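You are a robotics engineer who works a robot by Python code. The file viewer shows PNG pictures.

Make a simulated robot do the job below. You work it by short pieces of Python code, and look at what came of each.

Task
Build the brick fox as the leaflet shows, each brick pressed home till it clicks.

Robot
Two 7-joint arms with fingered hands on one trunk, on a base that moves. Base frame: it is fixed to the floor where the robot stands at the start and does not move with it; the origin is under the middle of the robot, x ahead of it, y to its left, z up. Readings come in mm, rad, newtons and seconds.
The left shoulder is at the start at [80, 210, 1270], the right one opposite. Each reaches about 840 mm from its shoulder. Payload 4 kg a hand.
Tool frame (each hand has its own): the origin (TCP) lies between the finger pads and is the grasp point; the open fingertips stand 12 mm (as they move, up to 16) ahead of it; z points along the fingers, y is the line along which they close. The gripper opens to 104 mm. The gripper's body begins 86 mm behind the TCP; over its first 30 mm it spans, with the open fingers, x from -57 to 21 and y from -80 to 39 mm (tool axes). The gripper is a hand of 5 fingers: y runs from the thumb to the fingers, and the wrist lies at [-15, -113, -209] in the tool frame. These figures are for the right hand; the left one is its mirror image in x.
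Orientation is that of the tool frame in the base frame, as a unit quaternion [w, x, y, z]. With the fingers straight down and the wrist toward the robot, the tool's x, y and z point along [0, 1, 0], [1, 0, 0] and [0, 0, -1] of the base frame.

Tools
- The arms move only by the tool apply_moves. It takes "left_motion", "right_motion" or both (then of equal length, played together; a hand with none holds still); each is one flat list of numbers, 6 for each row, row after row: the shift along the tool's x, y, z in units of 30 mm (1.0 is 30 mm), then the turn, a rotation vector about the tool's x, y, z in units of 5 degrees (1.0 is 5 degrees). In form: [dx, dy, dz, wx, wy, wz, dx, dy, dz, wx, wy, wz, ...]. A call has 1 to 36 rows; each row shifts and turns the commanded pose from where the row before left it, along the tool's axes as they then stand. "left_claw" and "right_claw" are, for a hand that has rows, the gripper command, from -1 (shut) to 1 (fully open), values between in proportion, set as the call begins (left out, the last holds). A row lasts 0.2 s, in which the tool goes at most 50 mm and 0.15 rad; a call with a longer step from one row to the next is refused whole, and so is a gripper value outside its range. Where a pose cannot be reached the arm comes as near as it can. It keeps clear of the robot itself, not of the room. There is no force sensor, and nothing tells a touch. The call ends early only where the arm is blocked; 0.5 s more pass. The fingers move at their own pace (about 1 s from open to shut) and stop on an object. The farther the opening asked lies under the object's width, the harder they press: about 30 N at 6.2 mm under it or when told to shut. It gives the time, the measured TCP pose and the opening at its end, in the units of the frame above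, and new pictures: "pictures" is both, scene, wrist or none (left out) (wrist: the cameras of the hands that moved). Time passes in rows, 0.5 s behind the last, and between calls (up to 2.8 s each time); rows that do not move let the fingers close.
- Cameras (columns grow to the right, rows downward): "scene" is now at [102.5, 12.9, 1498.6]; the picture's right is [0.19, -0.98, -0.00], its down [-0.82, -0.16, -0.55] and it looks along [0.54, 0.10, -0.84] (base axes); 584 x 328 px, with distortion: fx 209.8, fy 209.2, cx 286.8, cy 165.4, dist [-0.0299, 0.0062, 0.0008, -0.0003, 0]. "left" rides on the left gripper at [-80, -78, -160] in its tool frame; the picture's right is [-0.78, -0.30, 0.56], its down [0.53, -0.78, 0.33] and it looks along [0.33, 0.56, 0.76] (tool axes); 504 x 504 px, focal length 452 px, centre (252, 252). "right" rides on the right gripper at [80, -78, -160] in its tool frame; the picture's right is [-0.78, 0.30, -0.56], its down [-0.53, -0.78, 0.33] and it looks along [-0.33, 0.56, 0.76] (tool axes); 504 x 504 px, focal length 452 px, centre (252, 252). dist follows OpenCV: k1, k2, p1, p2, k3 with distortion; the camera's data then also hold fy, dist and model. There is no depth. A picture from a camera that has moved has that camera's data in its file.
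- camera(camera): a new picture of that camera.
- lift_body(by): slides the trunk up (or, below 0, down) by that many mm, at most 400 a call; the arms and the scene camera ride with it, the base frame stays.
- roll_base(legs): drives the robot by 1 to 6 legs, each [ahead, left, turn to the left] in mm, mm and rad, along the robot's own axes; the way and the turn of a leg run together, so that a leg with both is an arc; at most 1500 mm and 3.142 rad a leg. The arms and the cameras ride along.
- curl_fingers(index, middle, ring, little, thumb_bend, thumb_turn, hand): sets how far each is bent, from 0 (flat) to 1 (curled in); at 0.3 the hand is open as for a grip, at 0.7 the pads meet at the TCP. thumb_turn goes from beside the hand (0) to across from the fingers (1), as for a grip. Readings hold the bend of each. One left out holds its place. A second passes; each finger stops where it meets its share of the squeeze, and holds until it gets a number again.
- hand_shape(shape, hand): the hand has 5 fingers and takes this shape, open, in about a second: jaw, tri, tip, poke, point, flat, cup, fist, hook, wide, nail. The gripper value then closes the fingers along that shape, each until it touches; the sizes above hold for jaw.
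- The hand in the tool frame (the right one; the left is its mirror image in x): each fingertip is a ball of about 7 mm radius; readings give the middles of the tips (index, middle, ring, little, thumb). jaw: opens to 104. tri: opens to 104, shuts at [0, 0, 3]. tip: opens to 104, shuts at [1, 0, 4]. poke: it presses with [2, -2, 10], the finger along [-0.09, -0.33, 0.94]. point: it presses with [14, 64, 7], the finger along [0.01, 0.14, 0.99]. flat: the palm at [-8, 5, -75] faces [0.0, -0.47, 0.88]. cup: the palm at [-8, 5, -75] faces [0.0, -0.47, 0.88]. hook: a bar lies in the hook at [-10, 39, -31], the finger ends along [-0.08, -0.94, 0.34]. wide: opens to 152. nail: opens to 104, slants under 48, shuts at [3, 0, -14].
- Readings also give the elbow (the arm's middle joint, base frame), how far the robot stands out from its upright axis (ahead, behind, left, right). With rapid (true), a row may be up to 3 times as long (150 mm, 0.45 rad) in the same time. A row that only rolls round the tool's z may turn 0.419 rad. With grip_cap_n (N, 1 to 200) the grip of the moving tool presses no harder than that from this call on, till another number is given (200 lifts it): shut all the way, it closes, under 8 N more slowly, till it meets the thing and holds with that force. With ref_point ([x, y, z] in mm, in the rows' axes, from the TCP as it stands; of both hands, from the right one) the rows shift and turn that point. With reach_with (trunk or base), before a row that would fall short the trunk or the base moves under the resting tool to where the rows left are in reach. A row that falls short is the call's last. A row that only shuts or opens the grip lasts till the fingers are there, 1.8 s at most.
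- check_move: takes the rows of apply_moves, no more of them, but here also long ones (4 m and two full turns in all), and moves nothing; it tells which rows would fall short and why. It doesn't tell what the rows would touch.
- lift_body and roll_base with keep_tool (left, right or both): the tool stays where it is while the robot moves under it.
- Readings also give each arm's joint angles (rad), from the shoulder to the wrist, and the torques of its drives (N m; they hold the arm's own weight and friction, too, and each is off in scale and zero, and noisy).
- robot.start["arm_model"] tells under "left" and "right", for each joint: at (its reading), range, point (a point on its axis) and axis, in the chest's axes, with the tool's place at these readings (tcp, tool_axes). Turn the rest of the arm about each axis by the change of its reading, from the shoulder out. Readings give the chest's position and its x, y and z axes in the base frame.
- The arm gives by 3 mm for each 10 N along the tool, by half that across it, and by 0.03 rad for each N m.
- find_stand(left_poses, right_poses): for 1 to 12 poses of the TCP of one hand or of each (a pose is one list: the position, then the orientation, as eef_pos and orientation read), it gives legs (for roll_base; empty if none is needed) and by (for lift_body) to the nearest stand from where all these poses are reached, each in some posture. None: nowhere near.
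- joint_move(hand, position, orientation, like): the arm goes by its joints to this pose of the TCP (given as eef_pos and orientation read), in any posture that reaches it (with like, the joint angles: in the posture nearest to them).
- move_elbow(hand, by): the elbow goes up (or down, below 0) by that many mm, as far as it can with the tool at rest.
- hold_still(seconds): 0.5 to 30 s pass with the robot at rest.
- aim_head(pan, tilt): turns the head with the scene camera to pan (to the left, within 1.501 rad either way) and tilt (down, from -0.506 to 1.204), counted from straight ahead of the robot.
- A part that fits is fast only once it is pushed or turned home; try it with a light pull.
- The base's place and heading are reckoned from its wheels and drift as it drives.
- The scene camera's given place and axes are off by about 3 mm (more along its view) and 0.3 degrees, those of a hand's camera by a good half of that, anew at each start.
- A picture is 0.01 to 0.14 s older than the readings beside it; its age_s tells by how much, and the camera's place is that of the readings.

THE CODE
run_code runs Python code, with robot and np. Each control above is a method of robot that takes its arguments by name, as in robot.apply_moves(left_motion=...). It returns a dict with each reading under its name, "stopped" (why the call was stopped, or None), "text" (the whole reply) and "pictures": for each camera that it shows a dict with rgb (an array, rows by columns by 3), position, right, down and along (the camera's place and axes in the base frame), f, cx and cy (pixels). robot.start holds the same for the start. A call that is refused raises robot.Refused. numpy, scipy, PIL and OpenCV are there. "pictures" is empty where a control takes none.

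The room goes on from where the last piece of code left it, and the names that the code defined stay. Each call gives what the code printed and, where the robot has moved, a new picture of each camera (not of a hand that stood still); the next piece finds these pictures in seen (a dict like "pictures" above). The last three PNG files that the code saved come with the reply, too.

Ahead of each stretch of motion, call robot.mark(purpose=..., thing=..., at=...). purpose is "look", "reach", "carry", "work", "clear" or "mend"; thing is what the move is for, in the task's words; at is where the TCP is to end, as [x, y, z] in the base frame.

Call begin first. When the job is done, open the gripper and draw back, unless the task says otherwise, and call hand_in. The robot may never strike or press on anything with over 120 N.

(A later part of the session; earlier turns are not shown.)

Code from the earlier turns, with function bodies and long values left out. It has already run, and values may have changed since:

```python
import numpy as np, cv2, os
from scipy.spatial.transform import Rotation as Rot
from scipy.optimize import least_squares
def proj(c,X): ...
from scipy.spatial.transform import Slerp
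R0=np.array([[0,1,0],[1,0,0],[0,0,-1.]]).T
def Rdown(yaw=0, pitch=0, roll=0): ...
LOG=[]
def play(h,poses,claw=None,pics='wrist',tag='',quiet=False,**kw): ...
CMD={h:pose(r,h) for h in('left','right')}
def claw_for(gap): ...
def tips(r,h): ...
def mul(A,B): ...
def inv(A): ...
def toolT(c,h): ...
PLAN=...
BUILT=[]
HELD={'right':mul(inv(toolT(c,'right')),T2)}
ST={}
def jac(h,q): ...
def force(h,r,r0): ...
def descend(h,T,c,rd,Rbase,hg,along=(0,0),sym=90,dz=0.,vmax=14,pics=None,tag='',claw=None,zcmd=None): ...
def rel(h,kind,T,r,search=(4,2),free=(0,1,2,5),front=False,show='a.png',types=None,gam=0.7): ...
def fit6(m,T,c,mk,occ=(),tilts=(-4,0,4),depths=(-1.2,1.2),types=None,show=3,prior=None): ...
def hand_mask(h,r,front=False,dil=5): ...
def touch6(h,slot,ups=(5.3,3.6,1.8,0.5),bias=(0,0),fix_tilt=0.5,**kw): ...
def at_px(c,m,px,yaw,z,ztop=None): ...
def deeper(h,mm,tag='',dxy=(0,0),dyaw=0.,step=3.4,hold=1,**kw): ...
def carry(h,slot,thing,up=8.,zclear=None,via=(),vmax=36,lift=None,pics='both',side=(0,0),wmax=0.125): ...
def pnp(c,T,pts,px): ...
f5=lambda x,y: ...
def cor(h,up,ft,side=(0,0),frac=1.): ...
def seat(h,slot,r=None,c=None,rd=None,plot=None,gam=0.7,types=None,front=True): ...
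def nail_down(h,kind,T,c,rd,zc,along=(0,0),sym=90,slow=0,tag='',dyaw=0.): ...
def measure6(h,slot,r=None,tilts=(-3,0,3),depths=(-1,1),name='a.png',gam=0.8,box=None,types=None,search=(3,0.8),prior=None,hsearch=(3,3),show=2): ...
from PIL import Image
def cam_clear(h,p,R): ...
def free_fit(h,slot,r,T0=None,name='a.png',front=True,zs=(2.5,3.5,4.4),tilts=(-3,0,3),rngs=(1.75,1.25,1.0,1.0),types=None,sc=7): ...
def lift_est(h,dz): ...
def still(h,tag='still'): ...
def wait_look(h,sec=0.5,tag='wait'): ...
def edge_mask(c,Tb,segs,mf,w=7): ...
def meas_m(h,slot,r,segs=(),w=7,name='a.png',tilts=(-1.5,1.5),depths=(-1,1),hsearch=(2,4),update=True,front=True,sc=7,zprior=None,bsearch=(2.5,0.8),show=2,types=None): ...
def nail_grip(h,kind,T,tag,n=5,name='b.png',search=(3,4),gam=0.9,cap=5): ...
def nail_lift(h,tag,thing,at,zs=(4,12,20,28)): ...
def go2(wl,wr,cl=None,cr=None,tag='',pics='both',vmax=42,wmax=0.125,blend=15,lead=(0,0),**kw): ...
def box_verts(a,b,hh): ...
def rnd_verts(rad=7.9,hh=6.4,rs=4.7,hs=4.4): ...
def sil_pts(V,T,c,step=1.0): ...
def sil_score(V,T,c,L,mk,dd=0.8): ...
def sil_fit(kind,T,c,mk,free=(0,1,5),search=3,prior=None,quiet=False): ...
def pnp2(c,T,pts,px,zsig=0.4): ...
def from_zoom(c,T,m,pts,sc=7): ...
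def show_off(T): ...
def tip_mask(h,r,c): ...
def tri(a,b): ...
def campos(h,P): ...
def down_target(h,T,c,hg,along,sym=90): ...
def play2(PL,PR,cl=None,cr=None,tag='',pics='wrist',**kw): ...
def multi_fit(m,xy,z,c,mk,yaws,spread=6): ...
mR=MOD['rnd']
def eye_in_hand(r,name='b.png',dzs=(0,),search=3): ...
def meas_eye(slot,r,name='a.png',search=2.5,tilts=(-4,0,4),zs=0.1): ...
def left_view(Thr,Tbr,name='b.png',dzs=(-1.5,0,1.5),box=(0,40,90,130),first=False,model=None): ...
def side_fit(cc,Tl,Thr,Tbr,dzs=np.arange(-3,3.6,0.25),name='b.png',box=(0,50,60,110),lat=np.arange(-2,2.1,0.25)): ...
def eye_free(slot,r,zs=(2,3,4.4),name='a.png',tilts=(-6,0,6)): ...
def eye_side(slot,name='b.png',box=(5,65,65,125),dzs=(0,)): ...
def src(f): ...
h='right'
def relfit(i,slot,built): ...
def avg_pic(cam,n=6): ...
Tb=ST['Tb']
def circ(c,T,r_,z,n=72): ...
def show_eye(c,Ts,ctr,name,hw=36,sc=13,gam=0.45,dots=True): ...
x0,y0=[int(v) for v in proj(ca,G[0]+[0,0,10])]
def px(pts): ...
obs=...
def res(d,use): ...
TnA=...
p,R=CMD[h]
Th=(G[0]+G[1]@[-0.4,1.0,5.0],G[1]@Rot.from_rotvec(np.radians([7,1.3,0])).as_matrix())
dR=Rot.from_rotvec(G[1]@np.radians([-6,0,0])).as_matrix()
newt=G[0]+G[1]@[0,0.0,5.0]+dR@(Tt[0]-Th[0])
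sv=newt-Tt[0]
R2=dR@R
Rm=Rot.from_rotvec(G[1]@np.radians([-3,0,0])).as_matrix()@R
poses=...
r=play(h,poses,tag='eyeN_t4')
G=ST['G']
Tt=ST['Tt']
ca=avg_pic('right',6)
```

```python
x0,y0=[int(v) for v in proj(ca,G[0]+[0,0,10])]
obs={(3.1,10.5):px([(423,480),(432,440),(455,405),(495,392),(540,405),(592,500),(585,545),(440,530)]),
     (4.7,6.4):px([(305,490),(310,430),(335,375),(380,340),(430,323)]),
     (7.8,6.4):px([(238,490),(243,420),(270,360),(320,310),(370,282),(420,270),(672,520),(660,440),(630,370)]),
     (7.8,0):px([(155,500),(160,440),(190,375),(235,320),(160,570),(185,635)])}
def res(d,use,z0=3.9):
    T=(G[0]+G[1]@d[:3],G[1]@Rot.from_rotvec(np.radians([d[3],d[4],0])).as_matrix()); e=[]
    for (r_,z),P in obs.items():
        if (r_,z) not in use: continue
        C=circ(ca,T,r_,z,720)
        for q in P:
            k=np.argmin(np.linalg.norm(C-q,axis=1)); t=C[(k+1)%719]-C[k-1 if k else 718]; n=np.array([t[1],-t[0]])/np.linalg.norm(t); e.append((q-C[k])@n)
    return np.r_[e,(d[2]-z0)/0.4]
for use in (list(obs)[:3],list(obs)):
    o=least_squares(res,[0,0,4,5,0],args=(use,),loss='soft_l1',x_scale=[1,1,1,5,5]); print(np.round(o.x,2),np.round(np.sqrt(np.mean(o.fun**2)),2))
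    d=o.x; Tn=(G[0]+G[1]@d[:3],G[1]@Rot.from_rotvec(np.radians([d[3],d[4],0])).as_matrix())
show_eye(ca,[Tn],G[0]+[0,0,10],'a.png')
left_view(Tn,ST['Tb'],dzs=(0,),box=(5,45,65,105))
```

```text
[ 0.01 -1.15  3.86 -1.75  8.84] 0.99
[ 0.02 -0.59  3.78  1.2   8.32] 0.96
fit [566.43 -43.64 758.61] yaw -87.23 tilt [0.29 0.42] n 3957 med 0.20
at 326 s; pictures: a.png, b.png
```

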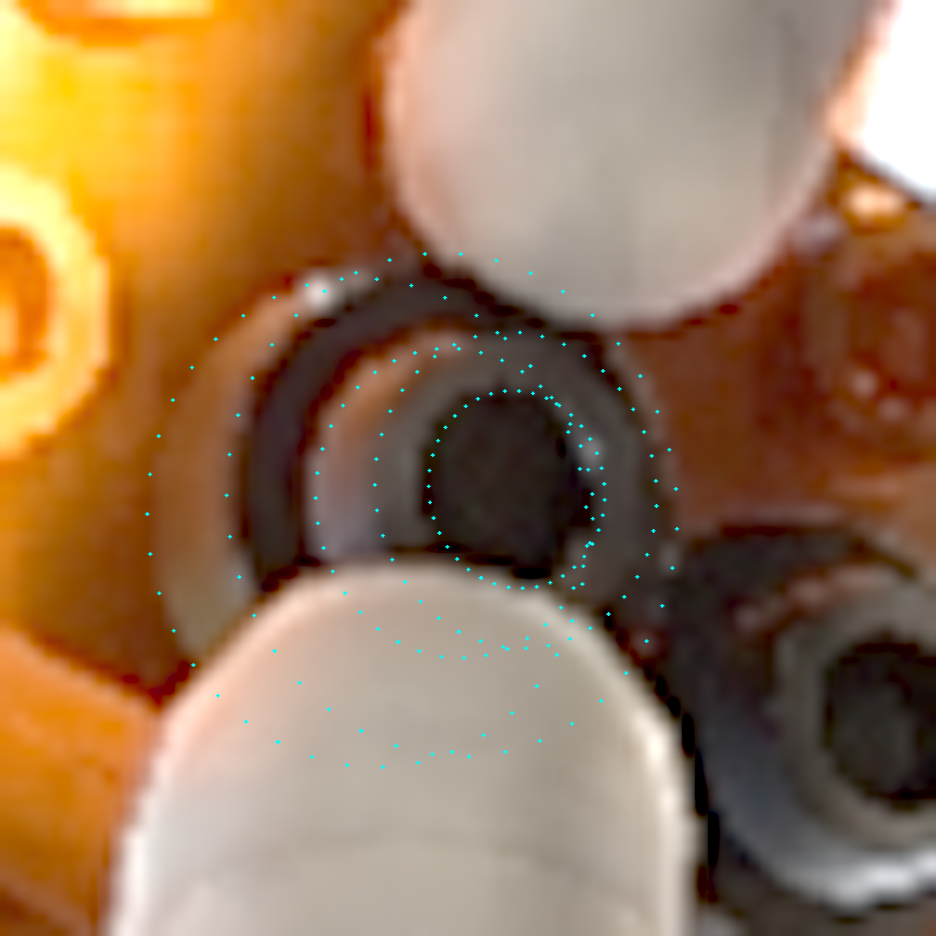

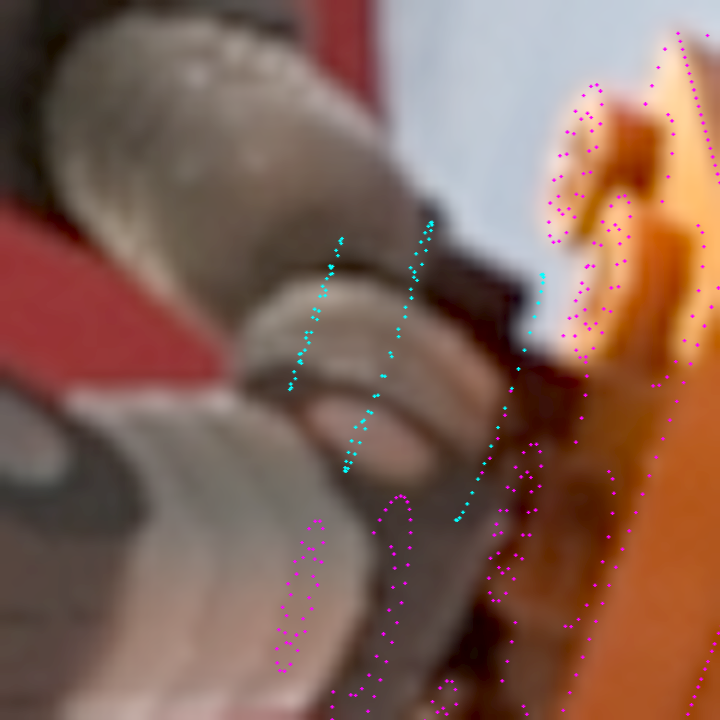

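```python
p,R=CMD[h]; sv=G[1]@[-0.6,0.3,0]; sv[2]=0
HELD[h]=mul(inv(ST['Tt']),(G[0]+G[1]@[0.6,-0.3,3.9],G[1]@Rot.from_rotvec(np.radians([2,3,0])).as_matrix()))
r=play(h,[(p+sv+[0,0,0.3],R),(p+sv+[0,0,-0.4],R),(p+sv+[0,0,-1.4],R)],tag='eyeN_t5'); print(force(h,r,ST['r0']))
meas_eye('eyeN',r,search=0,tilts=(-2,2))
G=ST['G']; Tt=ST['Tt']; print('TCP',np.round(G[1].T@(Tt[0]-G[0]),2)); tips(r,h)
ca=avg_pic('right',6); show_eye(ca,[(G[0]+[0,0,3.5],G[1])],G[0]+[0,0,10],'a.png')
left_view((G[0]+[0,0,3.5],G[1]),ST['Tb'],dzs=(0,),box=(5,45,65,105))
```

```text
right t 326.8 pos [565.5 -85.1 860.2] meas-cmd [ 0.5 -1.2  0.7] rot deg [ 0.18  0.02 -0.03] gap 10.5 stopped None
[ 0.1 -1.  -2.1]
base [570.71 -40.47 760.73] -86.96 s 4.17 | in hand [-0.72 -0.09 -4.74] | off (fox axes) [1.04 0.48 3.03] tilt [ 4.11 -6.7 ] s 1.76
TCP [ 1.09 -0.61 -1.64]
tips [[3.9, 12.6, -14.3], [-9.0, -3.5, -58.1], [-25.6, -5.7, -64.0], [-37.3, -6.5, -68.7], [2.2, -14.6, -14.8]] bend [0.74, 1.0, 1.0, 1.0, 0.5, 1.0]
fit [565.95 -42.93 758.81] yaw -87.31 tilt [0.28 0.43] n 3956 med 0.20
at 327 s; pictures: scene, a.png, b.png
```

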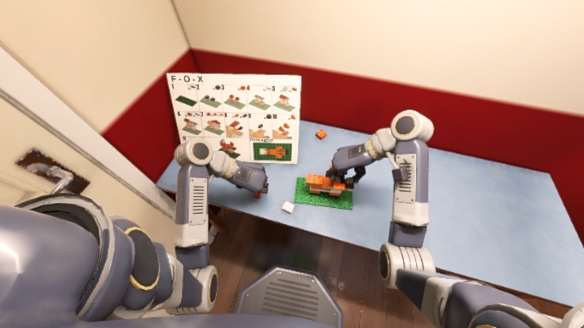

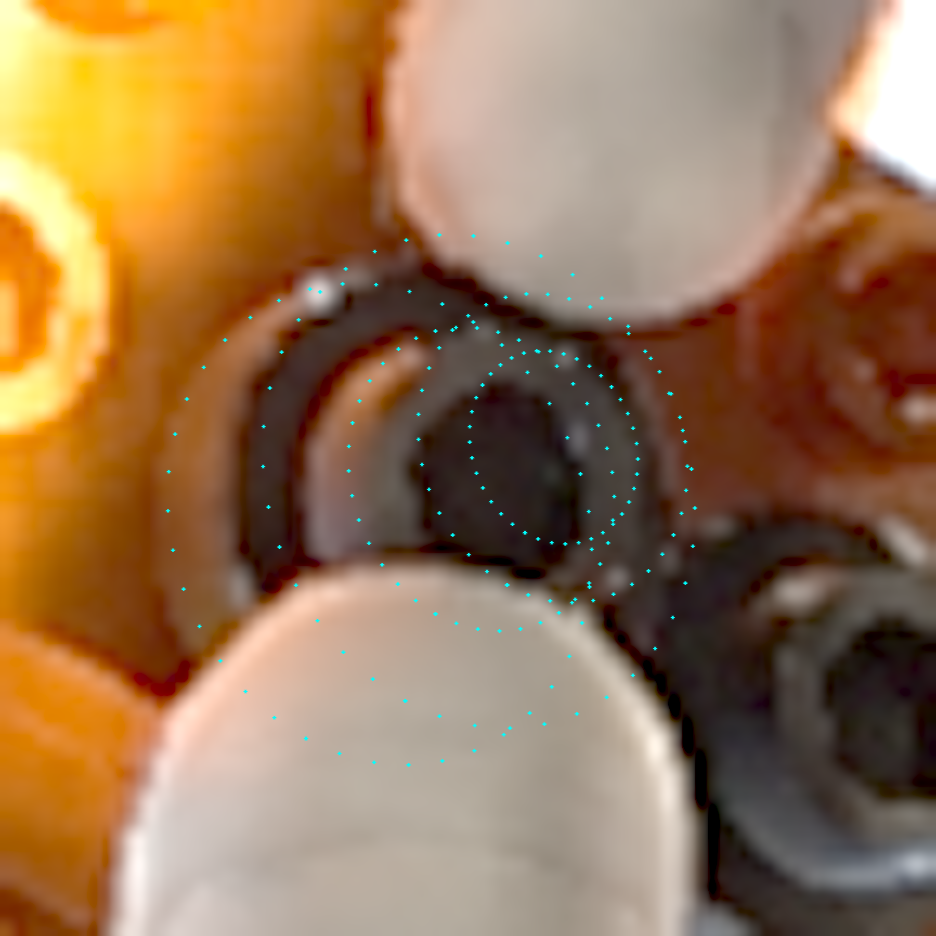

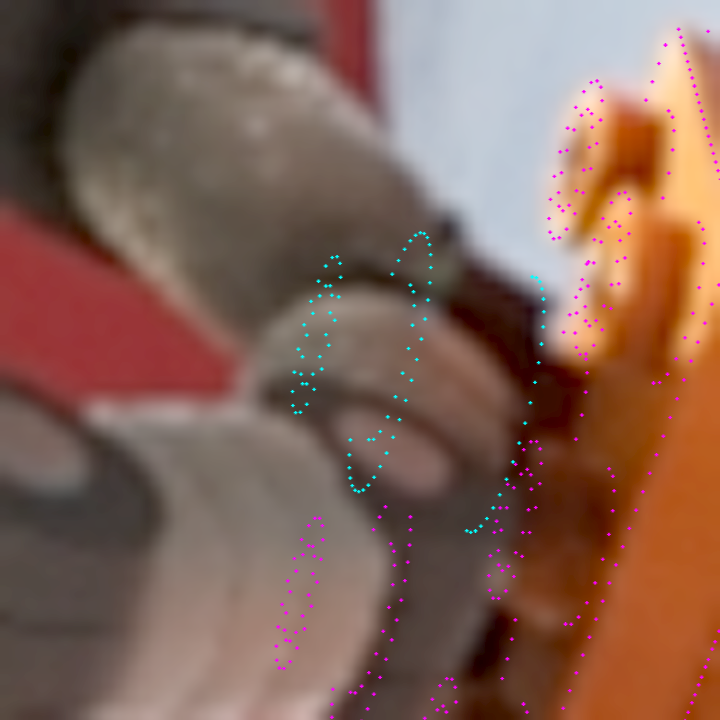

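```python
p,R=CMD[h]; sv=G[1]@[-0.3,1.2,0]; sv[2]=0
robot.mark(purpose='work',thing='black round eye piece',at=(p+sv).tolist())
r=play(h,[(p+sv*0.5+[0,0,-0.3],R),(p+sv+[0,0,-0.8],R)],tag='eyeN_t6'); print(force(h,r,ST['r0']))
meas_eye('eyeN',r,search=0,tilts=(-2,2))
G=ST['G']; Tt=ST['Tt']; print('TCP',np.round(G[1].T@(Tt[0]-G[0]),2)); tips(r,h)
ca=avg_pic('right',6); show_eye(ca,[(G[0]+[0,0,3.],G[1])],G[0]+[0,0,10],'a.png')
left_view((G[0]+[0,0,3.],G[1]),ST['Tb'],dzs=(0,),box=(5,45,65,105))
```

```text
right t 327.3 pos [565.3 -84.4 859.5] meas-cmd [-0.9 -0.9  0.8] rot deg [ 0.18  0.02 -0.03] gap 10.6 stopped None
[ 2.2  0.4 -2.1]
base [570.52 -40.03 761.41] -86.88 s 4.05 | in hand [-0.24  0.24 -4.7 ] | off (fox axes) [0.64 0.47 2.38] tilt [ 3.83 -1.66] s 1.60
TCP [ 1.02 -0.13 -2.29]
tips [[3.9, 12.6, -14.3], [-9.0, -3.5, -58.1], [-25.6, -5.7, -64.0], [-37.3, -6.5, -68.7], [2.9, -13.5, -15.6]] bend [0.74, 1.0, 1.0, 1.0, 0.5, 1.0]
fit [566.22 -42.75 758.87] yaw -87.21 tilt [0.28 0.49] n 3954 med 0.21
at 327 s; pictures: scene, a.png, b.png
```

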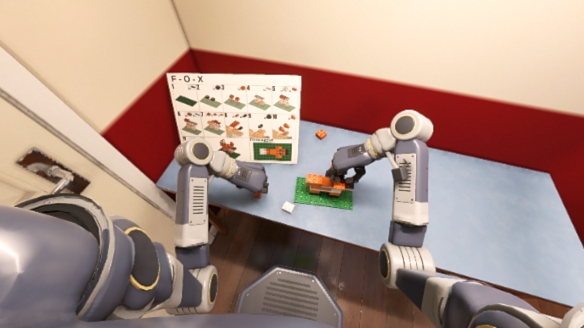

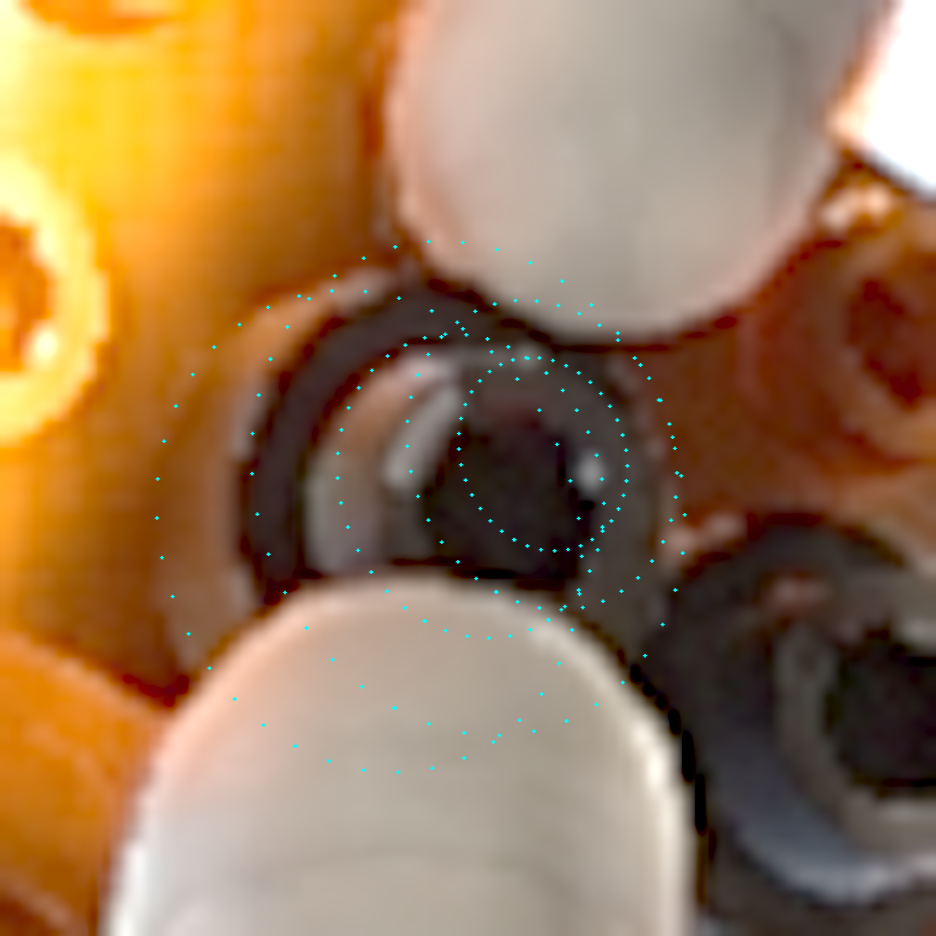

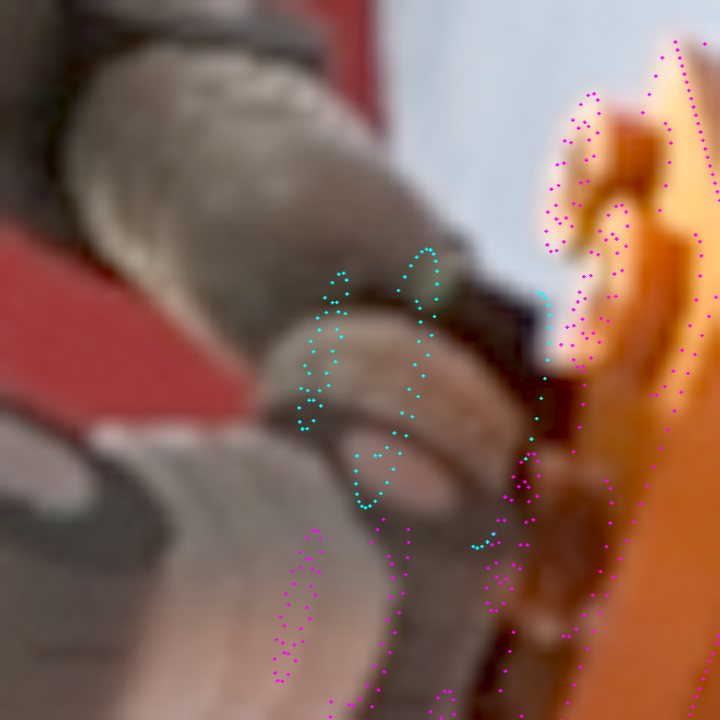

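```python
ims=[]
for i in (208,209,210,211,212):
    c,G_,Tb_=relfit(i,'eyeF',[n for n in BUILT if n!='eyeF']); rr=LOG[i]['r']; Tt_=toolT(c,'right')
    print('    tips in fox', [np.round(G_[1].T@(Tt_[0]+Tt_[1]@np.array(rr['right_fingertips'][k])-G_[0]),1) for k in (0,4)], 'F',force('right',rr,ST['r0']), np.round(Rot.from_matrix(G_[1].T@Tt_[1]@R0.T).as_euler('zyx',degrees=True),1))
    uv=proj(c,G_[0]+[0,0,4]); x,y=int(uv[0]),int(uv[1])
    a=cv2.resize(c['rgb'][y-50:y+50,x-50:x+50],None,fx=5,fy=5,interpolation=cv2.INTER_CUBIC); a=(255*(a/255.)**0.55).astype(np.uint8); ims.append(a)
ims.append(ims[-1]*0)
Image.fromarray(np.vstack([np.hstack(ims[:3]),np.hstack(ims[3:])])).save('a.png')
print('now',[np.round(G[1].T@(Tt[0]+Tt[1]@np.array(r['right_fingertips'][k])-G[0]),1) for k in (0,4)],np.round(Rot.from_matrix(G[1].T@Tt[1]@R0.T).as_euler('zyx',degrees=True),1))
```

```text
208 eyeF_touch3 right TCP [ 0.18  8.01 -0.99] s 4.39 eef [588.0, -83.8, 861.6] tips [3.9, 10.0, -13.2] [2.9, -14.0, -14.9] gap 7.5
    tips in fox [array([-10.3,   3.7,  11.7]), array([13.6,  4.5, 14.3])] F [1.  0.  0.3] [179.7  -2.    2.2]
209 eyeF_open right TCP [-0.7   5.3  15.64] s 4.42 eef [583.7, -82.4, 879.0] tips [2.1, 20.9, -14.0] [2.4, -20.2, -14.9] gap 24.4
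    tips in fox [array([-21.7,   3.2,  29.5]), array([19.4,  2.7, 30.6])] F [0.9 0.1 1.5] [179.8  -0.3   0.5]
210 eyeF_push1 right TCP [ 1.48 -1.02  5.11] s 4.15 eef [577.6, -84.9, 868.1] tips [4.4, 4.1, -14.2] [2.4, -6.5, -15.2] gap 0.0
    tips in fox [array([-2.7, -5.6, 19.2]), array([ 7.9, -3.6, 20.3])] F [ 1.1 -0.6 -2.9] [179.8  -0.3   0.6]
211 eyeF_press right TCP [ 0.19 -1.33  1.67] s 3.97 eef [579.4, -84.7, 864.0] tips [4.1, 2.7, -15.2] [2.6, -7.3, -16.3] gap 0.0
    tips in fox [array([-2.6, -5.6, 16.8]), array([ 7.4, -4.2, 18. ])] F [  2.9  -0.  -11.3] [179.7  -0.2   0.8]
212 eyeF_up right TCP [ 0.79  3.42 29.96] s 4.27 eef [584.3, -84.7, 892.4] tips [4.2, 3.9, -13.6] [1.8, -7.1, -14.7] gap 0.0
    tips in fox [array([-3.2, -0.9, 43.5]), array([ 7.8,  1.4, 44.7])] F [ 1.3 -0.2  0.4] [179.6  -0.3   0.6]
now [array([-12. ,  -2.9,  11.9]), array([14. , -1.9, 13.9])] [179.8  -1.7  -4.4]
at 327 s; pictures: a.png
```

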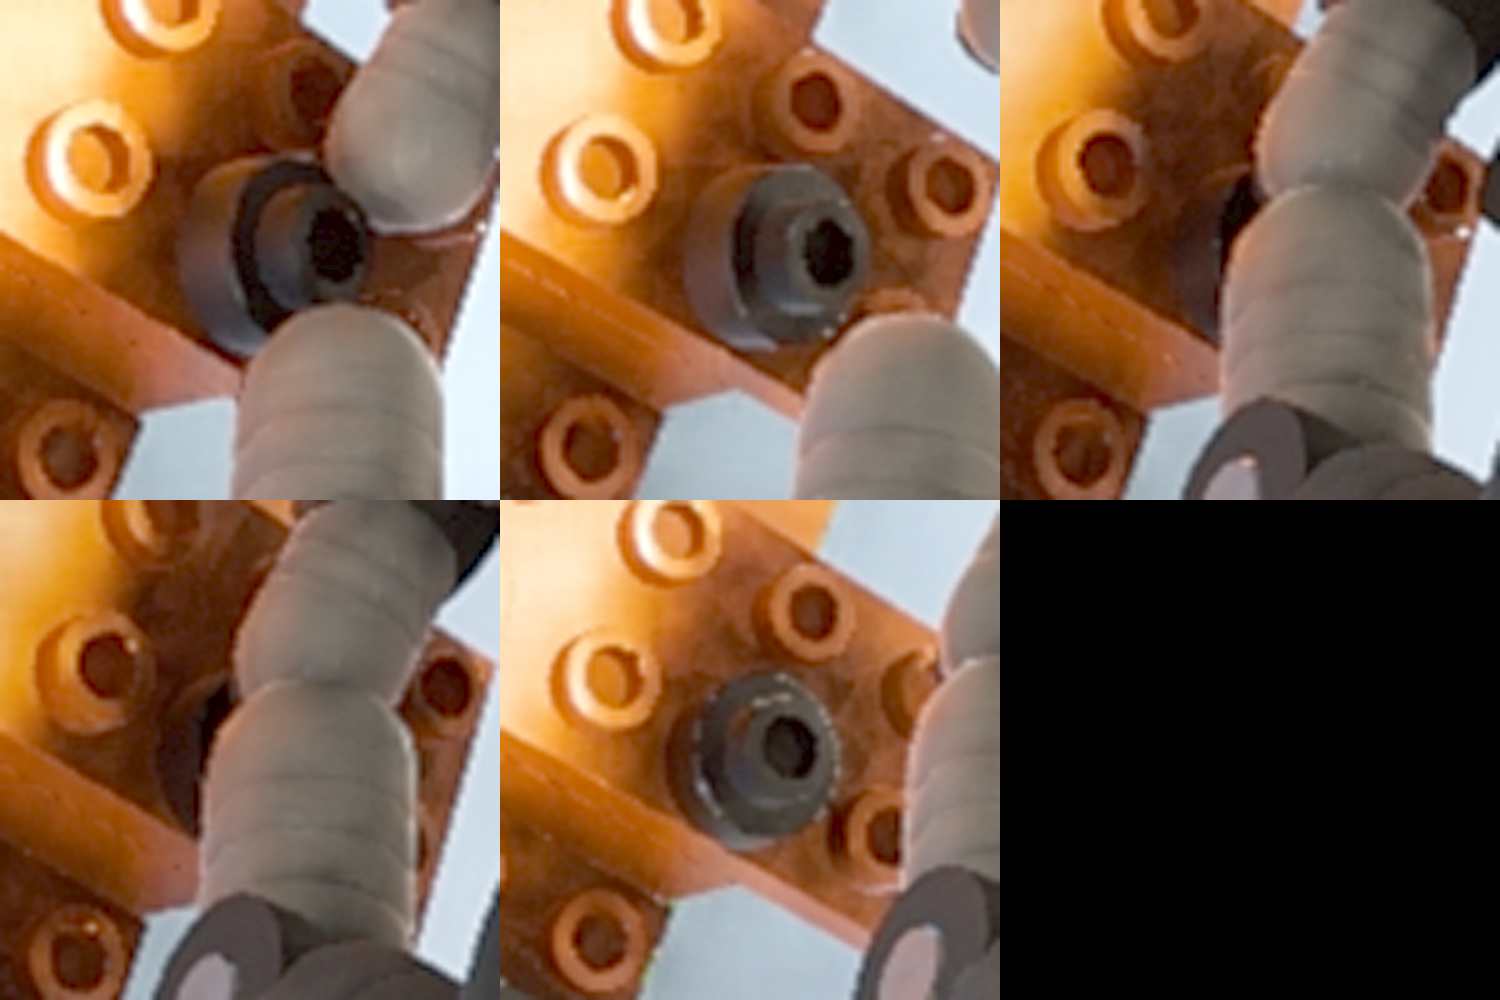

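```python
p,R=CMD[h]; R2=Rdown(93)
print(np.round(Rot.from_matrix(R2@R.T).as_rotvec()*57.3,1))
sl=Slerp([0,1],Rot.from_matrix(np.array([R,R2])))
robot.mark(purpose='work',thing='black round eye piece',at=(p+[0,0,8]).tolist())
r=play(h,[(p,R),(p+[0,0,1],R),(p+[0,0,6],R),(p+[0,0,14],sl(0.5).as_matrix()),(p+[0,0,21],R2)],claw=claw_for(24),grip_cap_n=12,tag='eyeN_open')
tips(r,h); eye_free('eyeN',r)
G=ST['G']; ca=avg_pic('right',6); show_eye(ca,[ST['Th']],G[0]+[0,0,8],'c.png')
left_view(ST['Th'],ST['Tb'],dzs=(0,),box=(5,45,65,105))
```

```text
[ 2.1 -4.7 -0. ]
right t 329.4 pos [566.3 -82.5 879.8] meas-cmd [0.1 1.  0.1] rot deg [-0.11 -0.12  0.09] gap 24.7 stopped None
tips [[2.6, 18.6, -12.8], [-9.2, -4.0, -46.9], [-24.0, -7.3, -56.4], [-36.0, -7.4, -61.5], [1.8, -19.6, -14.8]] bend [0.71, 0.93, 0.95, 0.96, 0.5, 1.0]
base [570.75 -38.68 761.06] -86.98 s 4.17
  s 1.55 [ 0.01 -0.    1.93] [9.49 2.08]
  s 1.26 [0.01 0.   2.24] [3.79 4.97]
  s 1.10 [ 0.   -0.01  2.55] [ 8.61 -4.48]
  tip [-18.7  -2.3  30. ]  tip [19.5 -1.5 32.1] TCP [-0.   0.4 17.2]
fit [566.45 -42.82 758.74] yaw -87.24 tilt [0.27 0.49] n 3953 med 0.20
at 329 s; pictures: scene, right, a.png, c.png, b.png
```

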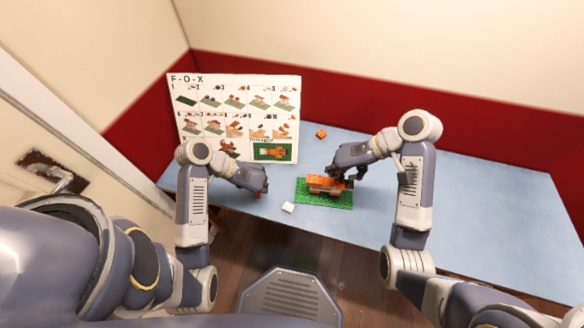

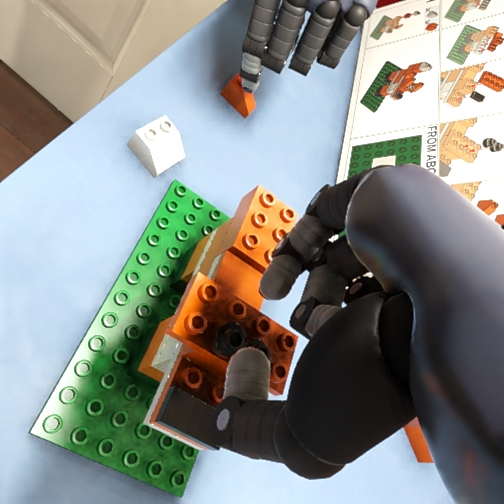

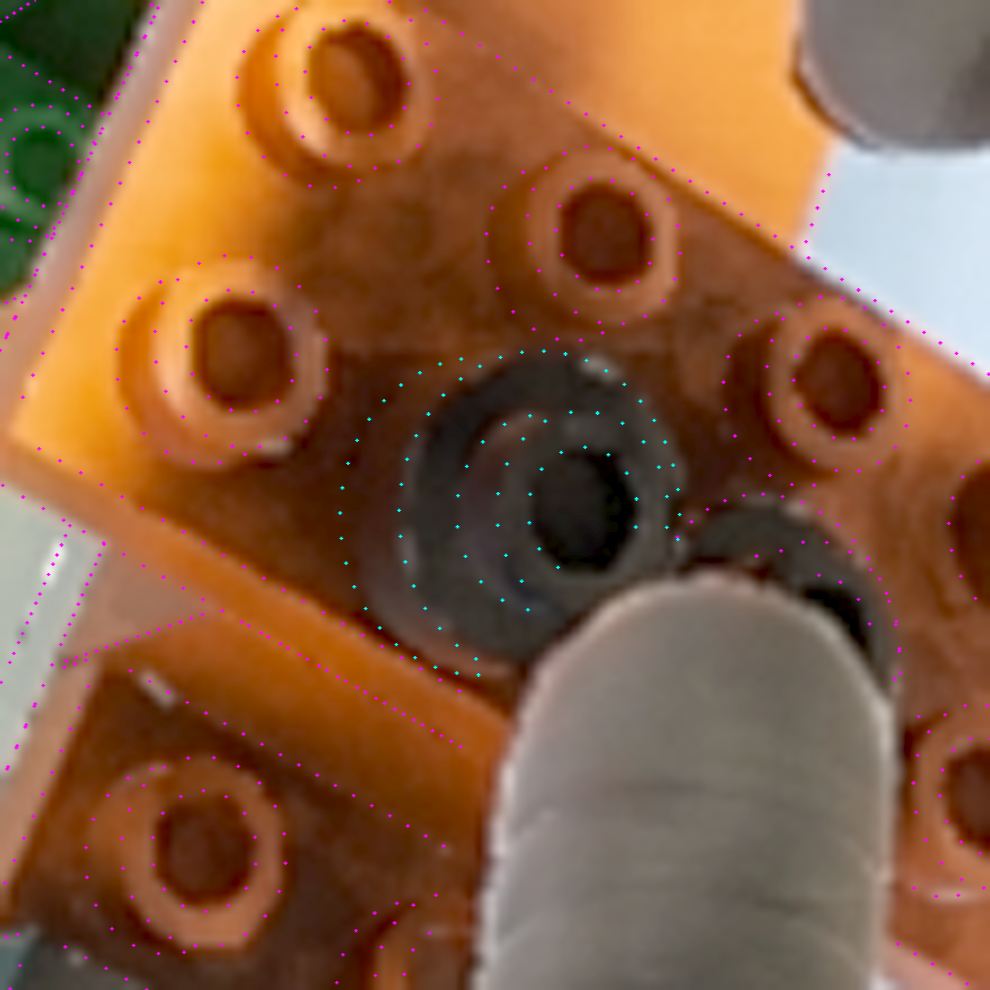

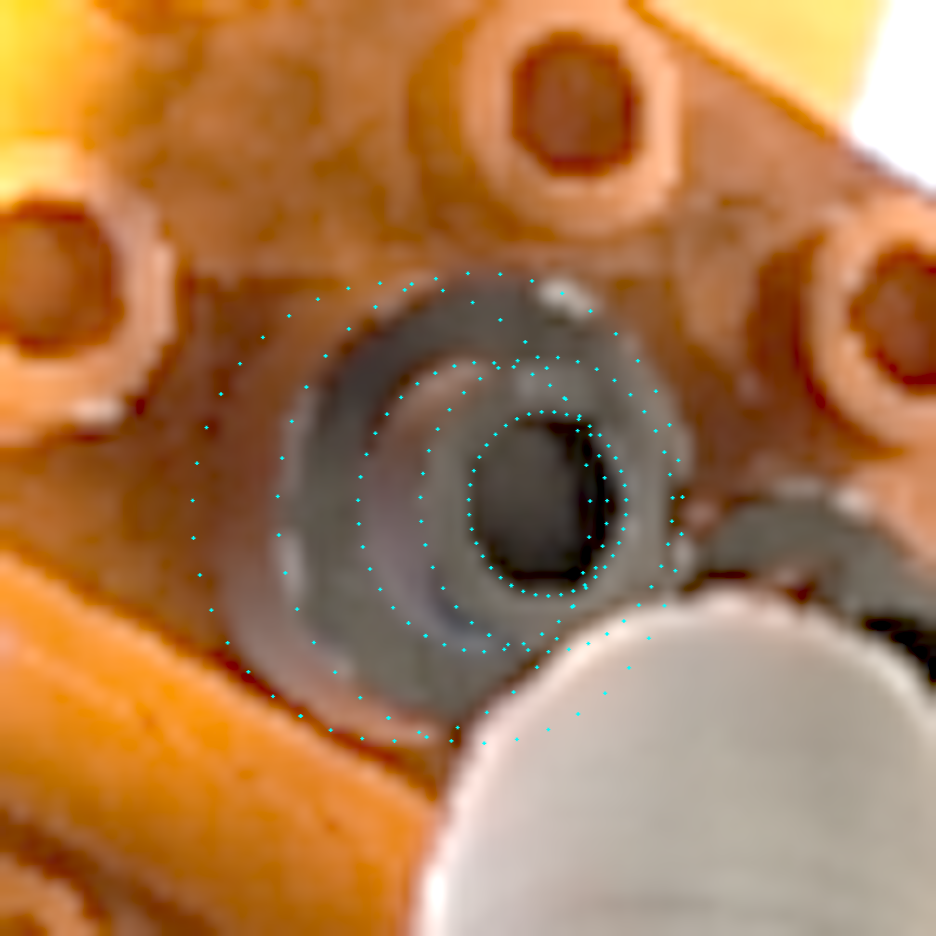

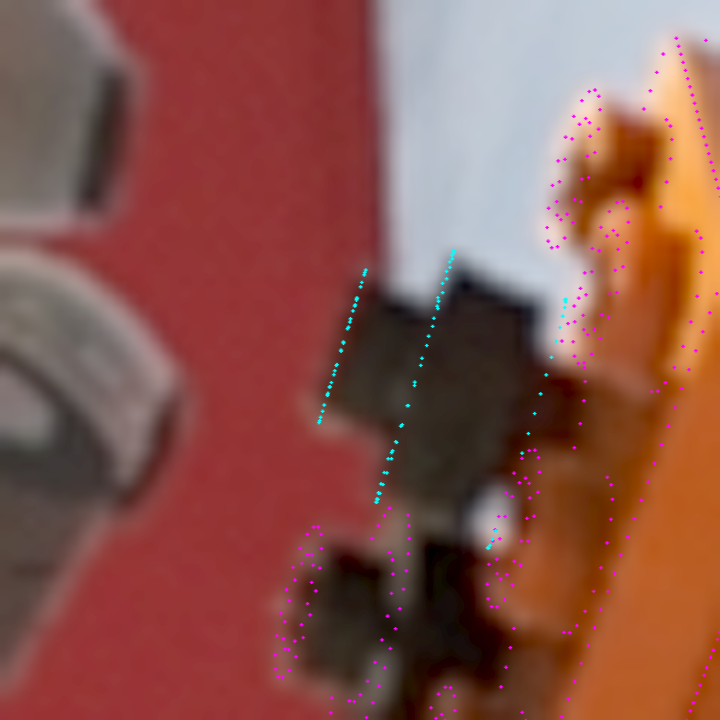

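```python
p,R=CMD[h]; Tt=ST['Tt']; G=ST['G']; cur=G[1].T@(Tt[0]-G[0]); sv=G[1]@np.r_[np.array([2.2,2.4])-cur[:2],0]; sv[2]=0; print(sv)
ST['r0']=r
robot.mark(purpose='work',thing='black round eye piece',at=(p+sv+[0,0,-15]).tolist())
r=play(h,[(p+sv*0.5,R),(p+sv+[0,0,-2],R),(p+sv+[0,0,-6],R),(p+sv+[0,0,-10],R),(p+sv+[0,0,-13],R)],claw=-1,tag='eyeN_push1')
print(force(h,r,ST['r0'])); tips(r,h)
c,G_,Tb_=relfit(len(LOG)-1,'eyeN',BUILT); Tt_=toolT(c,h); print([np.round(G_[1].T@(Tt_[0]+Tt_[1]@np.array(r['right_fingertips'][k])-G_[0]),1) for k in (0,4)])
ca=avg_pic('right',4); show_eye(ca,[(G_[0],G_[1])],G_[0]+[0,0,8],'c.png',hw=45,sc=10)
left_view((G_[0],G_[1]),Tb_,dzs=(0,),box=(5,45,65,105))
```

```text
[ 2.10358267 -2.11577171  0.        ]
right t 330.9 pos [568.4 -85.5 868.1] meas-cmd [0.1 0.1 1.4] rot deg [ 0.   -0.11 -0.02] gap 0.0 stopped None
[ 0.5  0.2 -2.3]
tips [[3.8, 4.1, -13.1], [-9.2, -4.0, -46.9], [-24.0, -7.3, -56.4], [-36.0, -7.4, -61.5], [1.4, -8.1, -14.5]] bend [0.76, 0.93, 0.95, 0.96, 0.5, 1.0]
228 eyeN_push1 right TCP [1.98 2.93 5.81] s 4.13 eef [568.4, -85.5, 868.1] tips [3.8, 4.1, -13.1] [1.4, -8.1, -14.5] gap 0.0
[array([-2.2, -1. , 18.9]), array([10.1,  1.4, 20.3])]
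fit [566.41 -42.88 758.69] yaw -87.22 tilt [0.25 0.48] n 3950 med 0.20
at 331 s; pictures: scene, right, c.png, b.png
```

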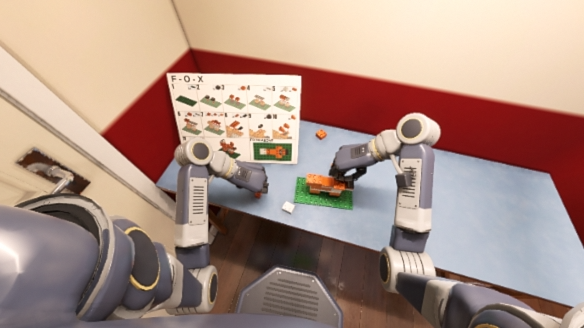

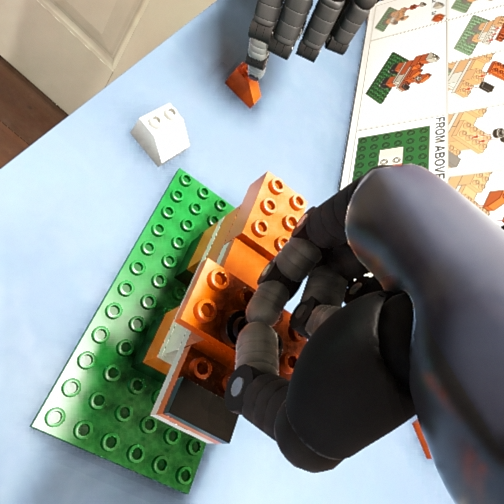

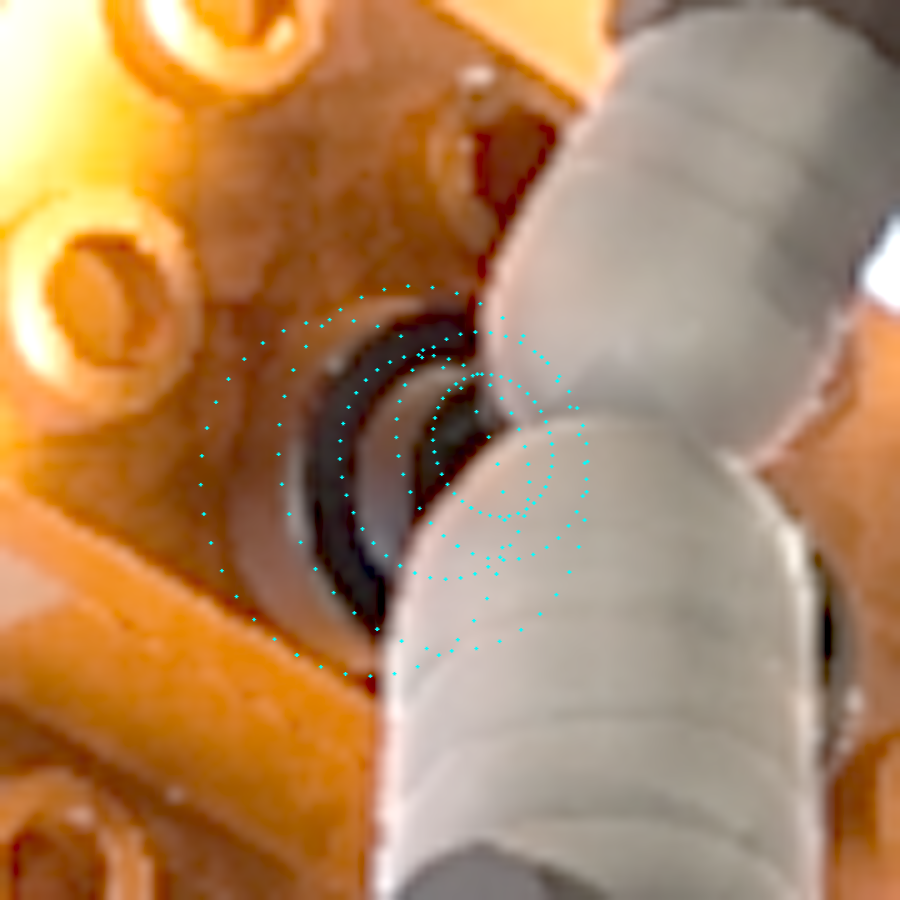

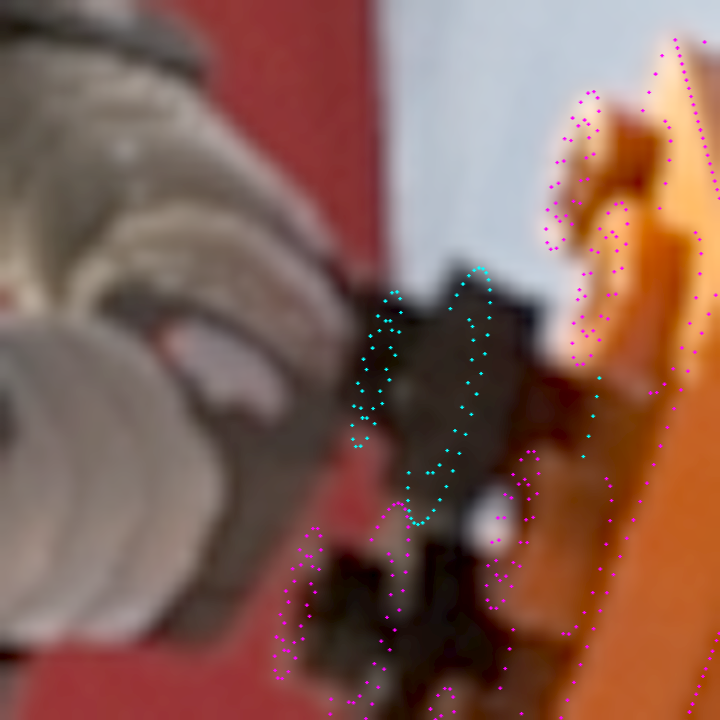

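```python
r=deeper(h,9.5,tag='eyeN_press',step=2.9)
c,G_,Tb_=relfit(len(LOG)-1,'eyeN',BUILT); Tt_=toolT(c,h); print([np.round(G_[1].T@(Tt_[0]+Tt_[1]@np.array(r['right_fingertips'][k])-G_[0]),1) for k in (0,4)])
ca=avg_pic('right',4); show_eye(ca,[(G_[0],G_[1])],G_[0]+[0,0,8],'c.png',hw=45,sc=10)
left_view((G_[0],G_[1]),Tb_,dzs=(0,),box=(5,45,65,105))
```

```text
right t 332.4 pos [568.1 -84.1 864.8] meas-cmd [-0.2  1.5  7.6] rot deg [ 0.01 -0.34 -0.02] gap 0.0 stopped None
tips [[3.6, 3.7, -15.1], [-8.5, -2.9, -57.3], [-24.9, -5.3, -64.3], [-37.3, -5.9, -69.4], [1.5, -7.9, -16.1]] bend [0.77, 1.0, 1.0, 1.0, 0.5, 1.0]
F [ -1.   -0.9 -11.7]
229 eyeN_press right TCP [-0.87  2.75  1.79] s 4.22 eef [568.1, -84.1, 864.8] tips [3.6, 3.7, -15.1] [1.5, -7.9, -16.1] gap 0.0
[array([-4.6, -1. , 16.8]), array([ 7. ,  1. , 17.9])]
fit [566.12 -45.48 758.63] yaw -87.23 tilt [0.3  0.37] n 3980 med 0.20
at 332 s; pictures: scene, right, c.png, b.png
```

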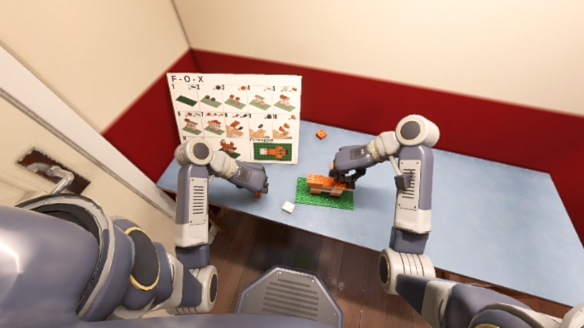

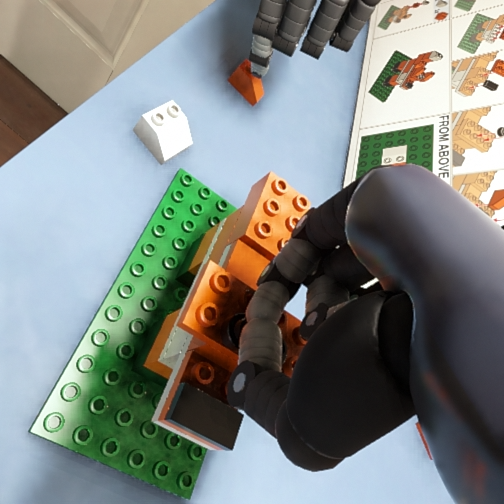

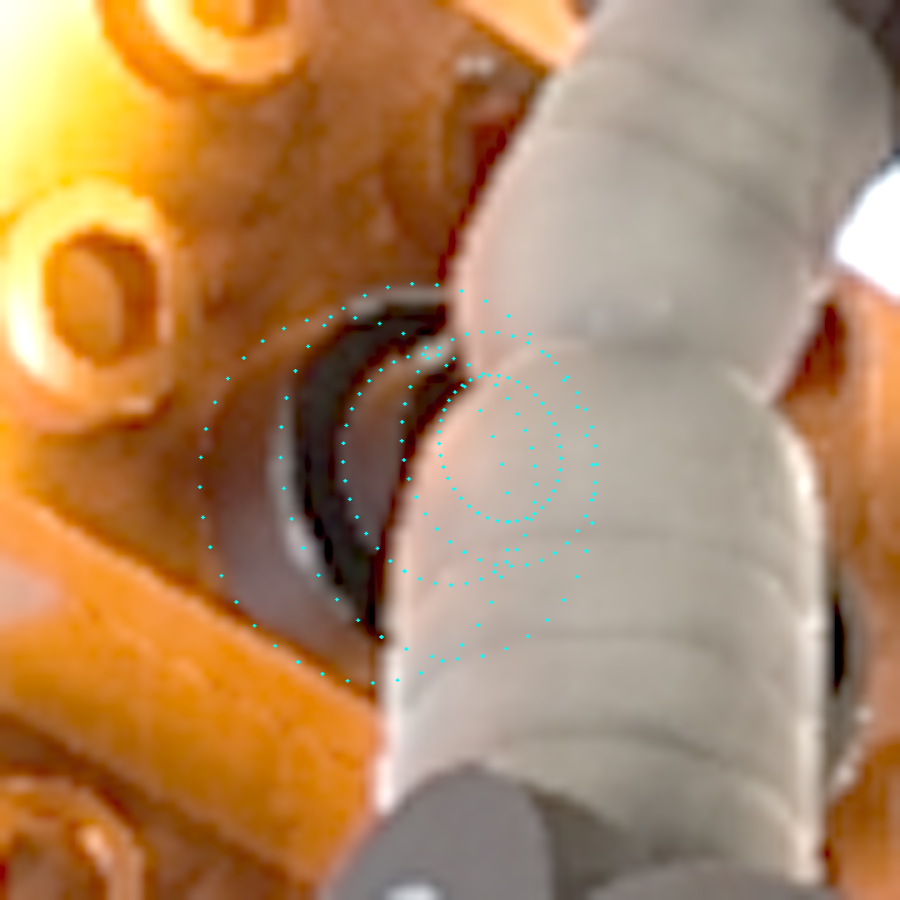

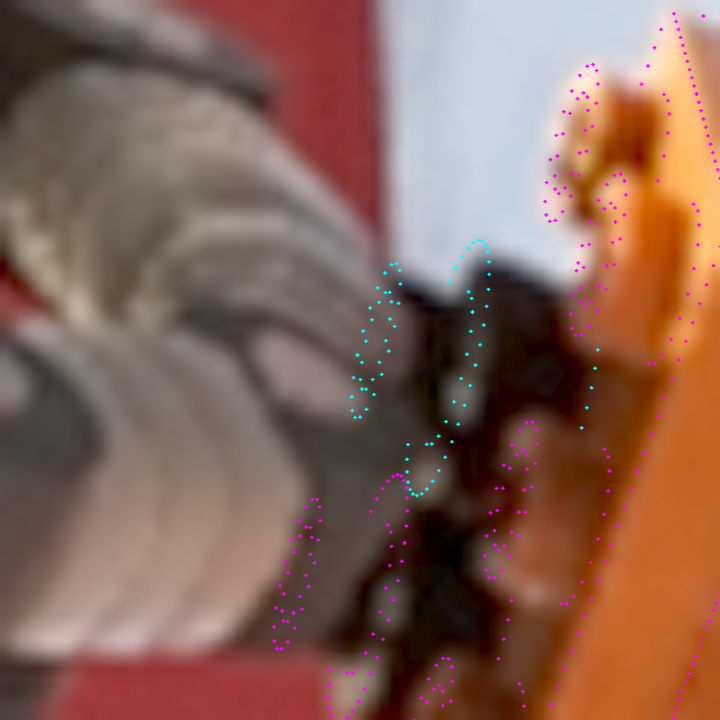

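```python
BUILT.append('eyeN'); p,R=CMD[h]
print('left tips',r['left_fingertips'],r['left_bend'])
Rt=Rdown(86.4)
robot.mark(purpose='clear',thing='black round eye piece',at=[p[0],p[1],897.])
r=play(h,[(p+[0,0,5],R),(p+[0,0,13],R),(p+[0,0,26],R),(p+[0,0,38],R)],tag='eyeN_up')
eye_free('eyeN',r,zs=(0,1.5,3),tilts=(-4,0,4))
cc,Tl=eye_side('eyeN',box=(5,45,65,105))
```

```text
left tips [[-0.1, 22.7, 3.7], [8.4, -2.6, -47.4], [25.1, -7.9, -55.0], [36.1, -7.7, -62.1], [-0.1, -24.5, 3.4]] [0.57, 0.93, 0.95, 0.96, 0.58, 1.0]
right t 333.7 pos [568.2 -86.5 895.6] meas-cmd [-0.1 -0.9  0.4] rot deg [-0.11 -0.   -0.02] gap 0.0 stopped None
base [569.86 -42.36 760.45] -86.99 s 4.19
  s 2.12 [0.04 0.05 0.12] [-1.56  1.52]
  s 2.11 [0.04 0.02 0.19] [-1.54  1.78]
  s 2.09 [0.05 0.03 0.25] [-0.86  1.78]
  tip [-2.  -0.4 47.6]  tip [ 7.1  1.5 48.5] TCP [ 0.8  3.5 33.5]
fit [566.12 -45.57 758.73] yaw -87.20 tilt [0.27 0.4 ] n 3881 med 0.20
at 334 s; pictures: scene, right, a.png, b.png
```

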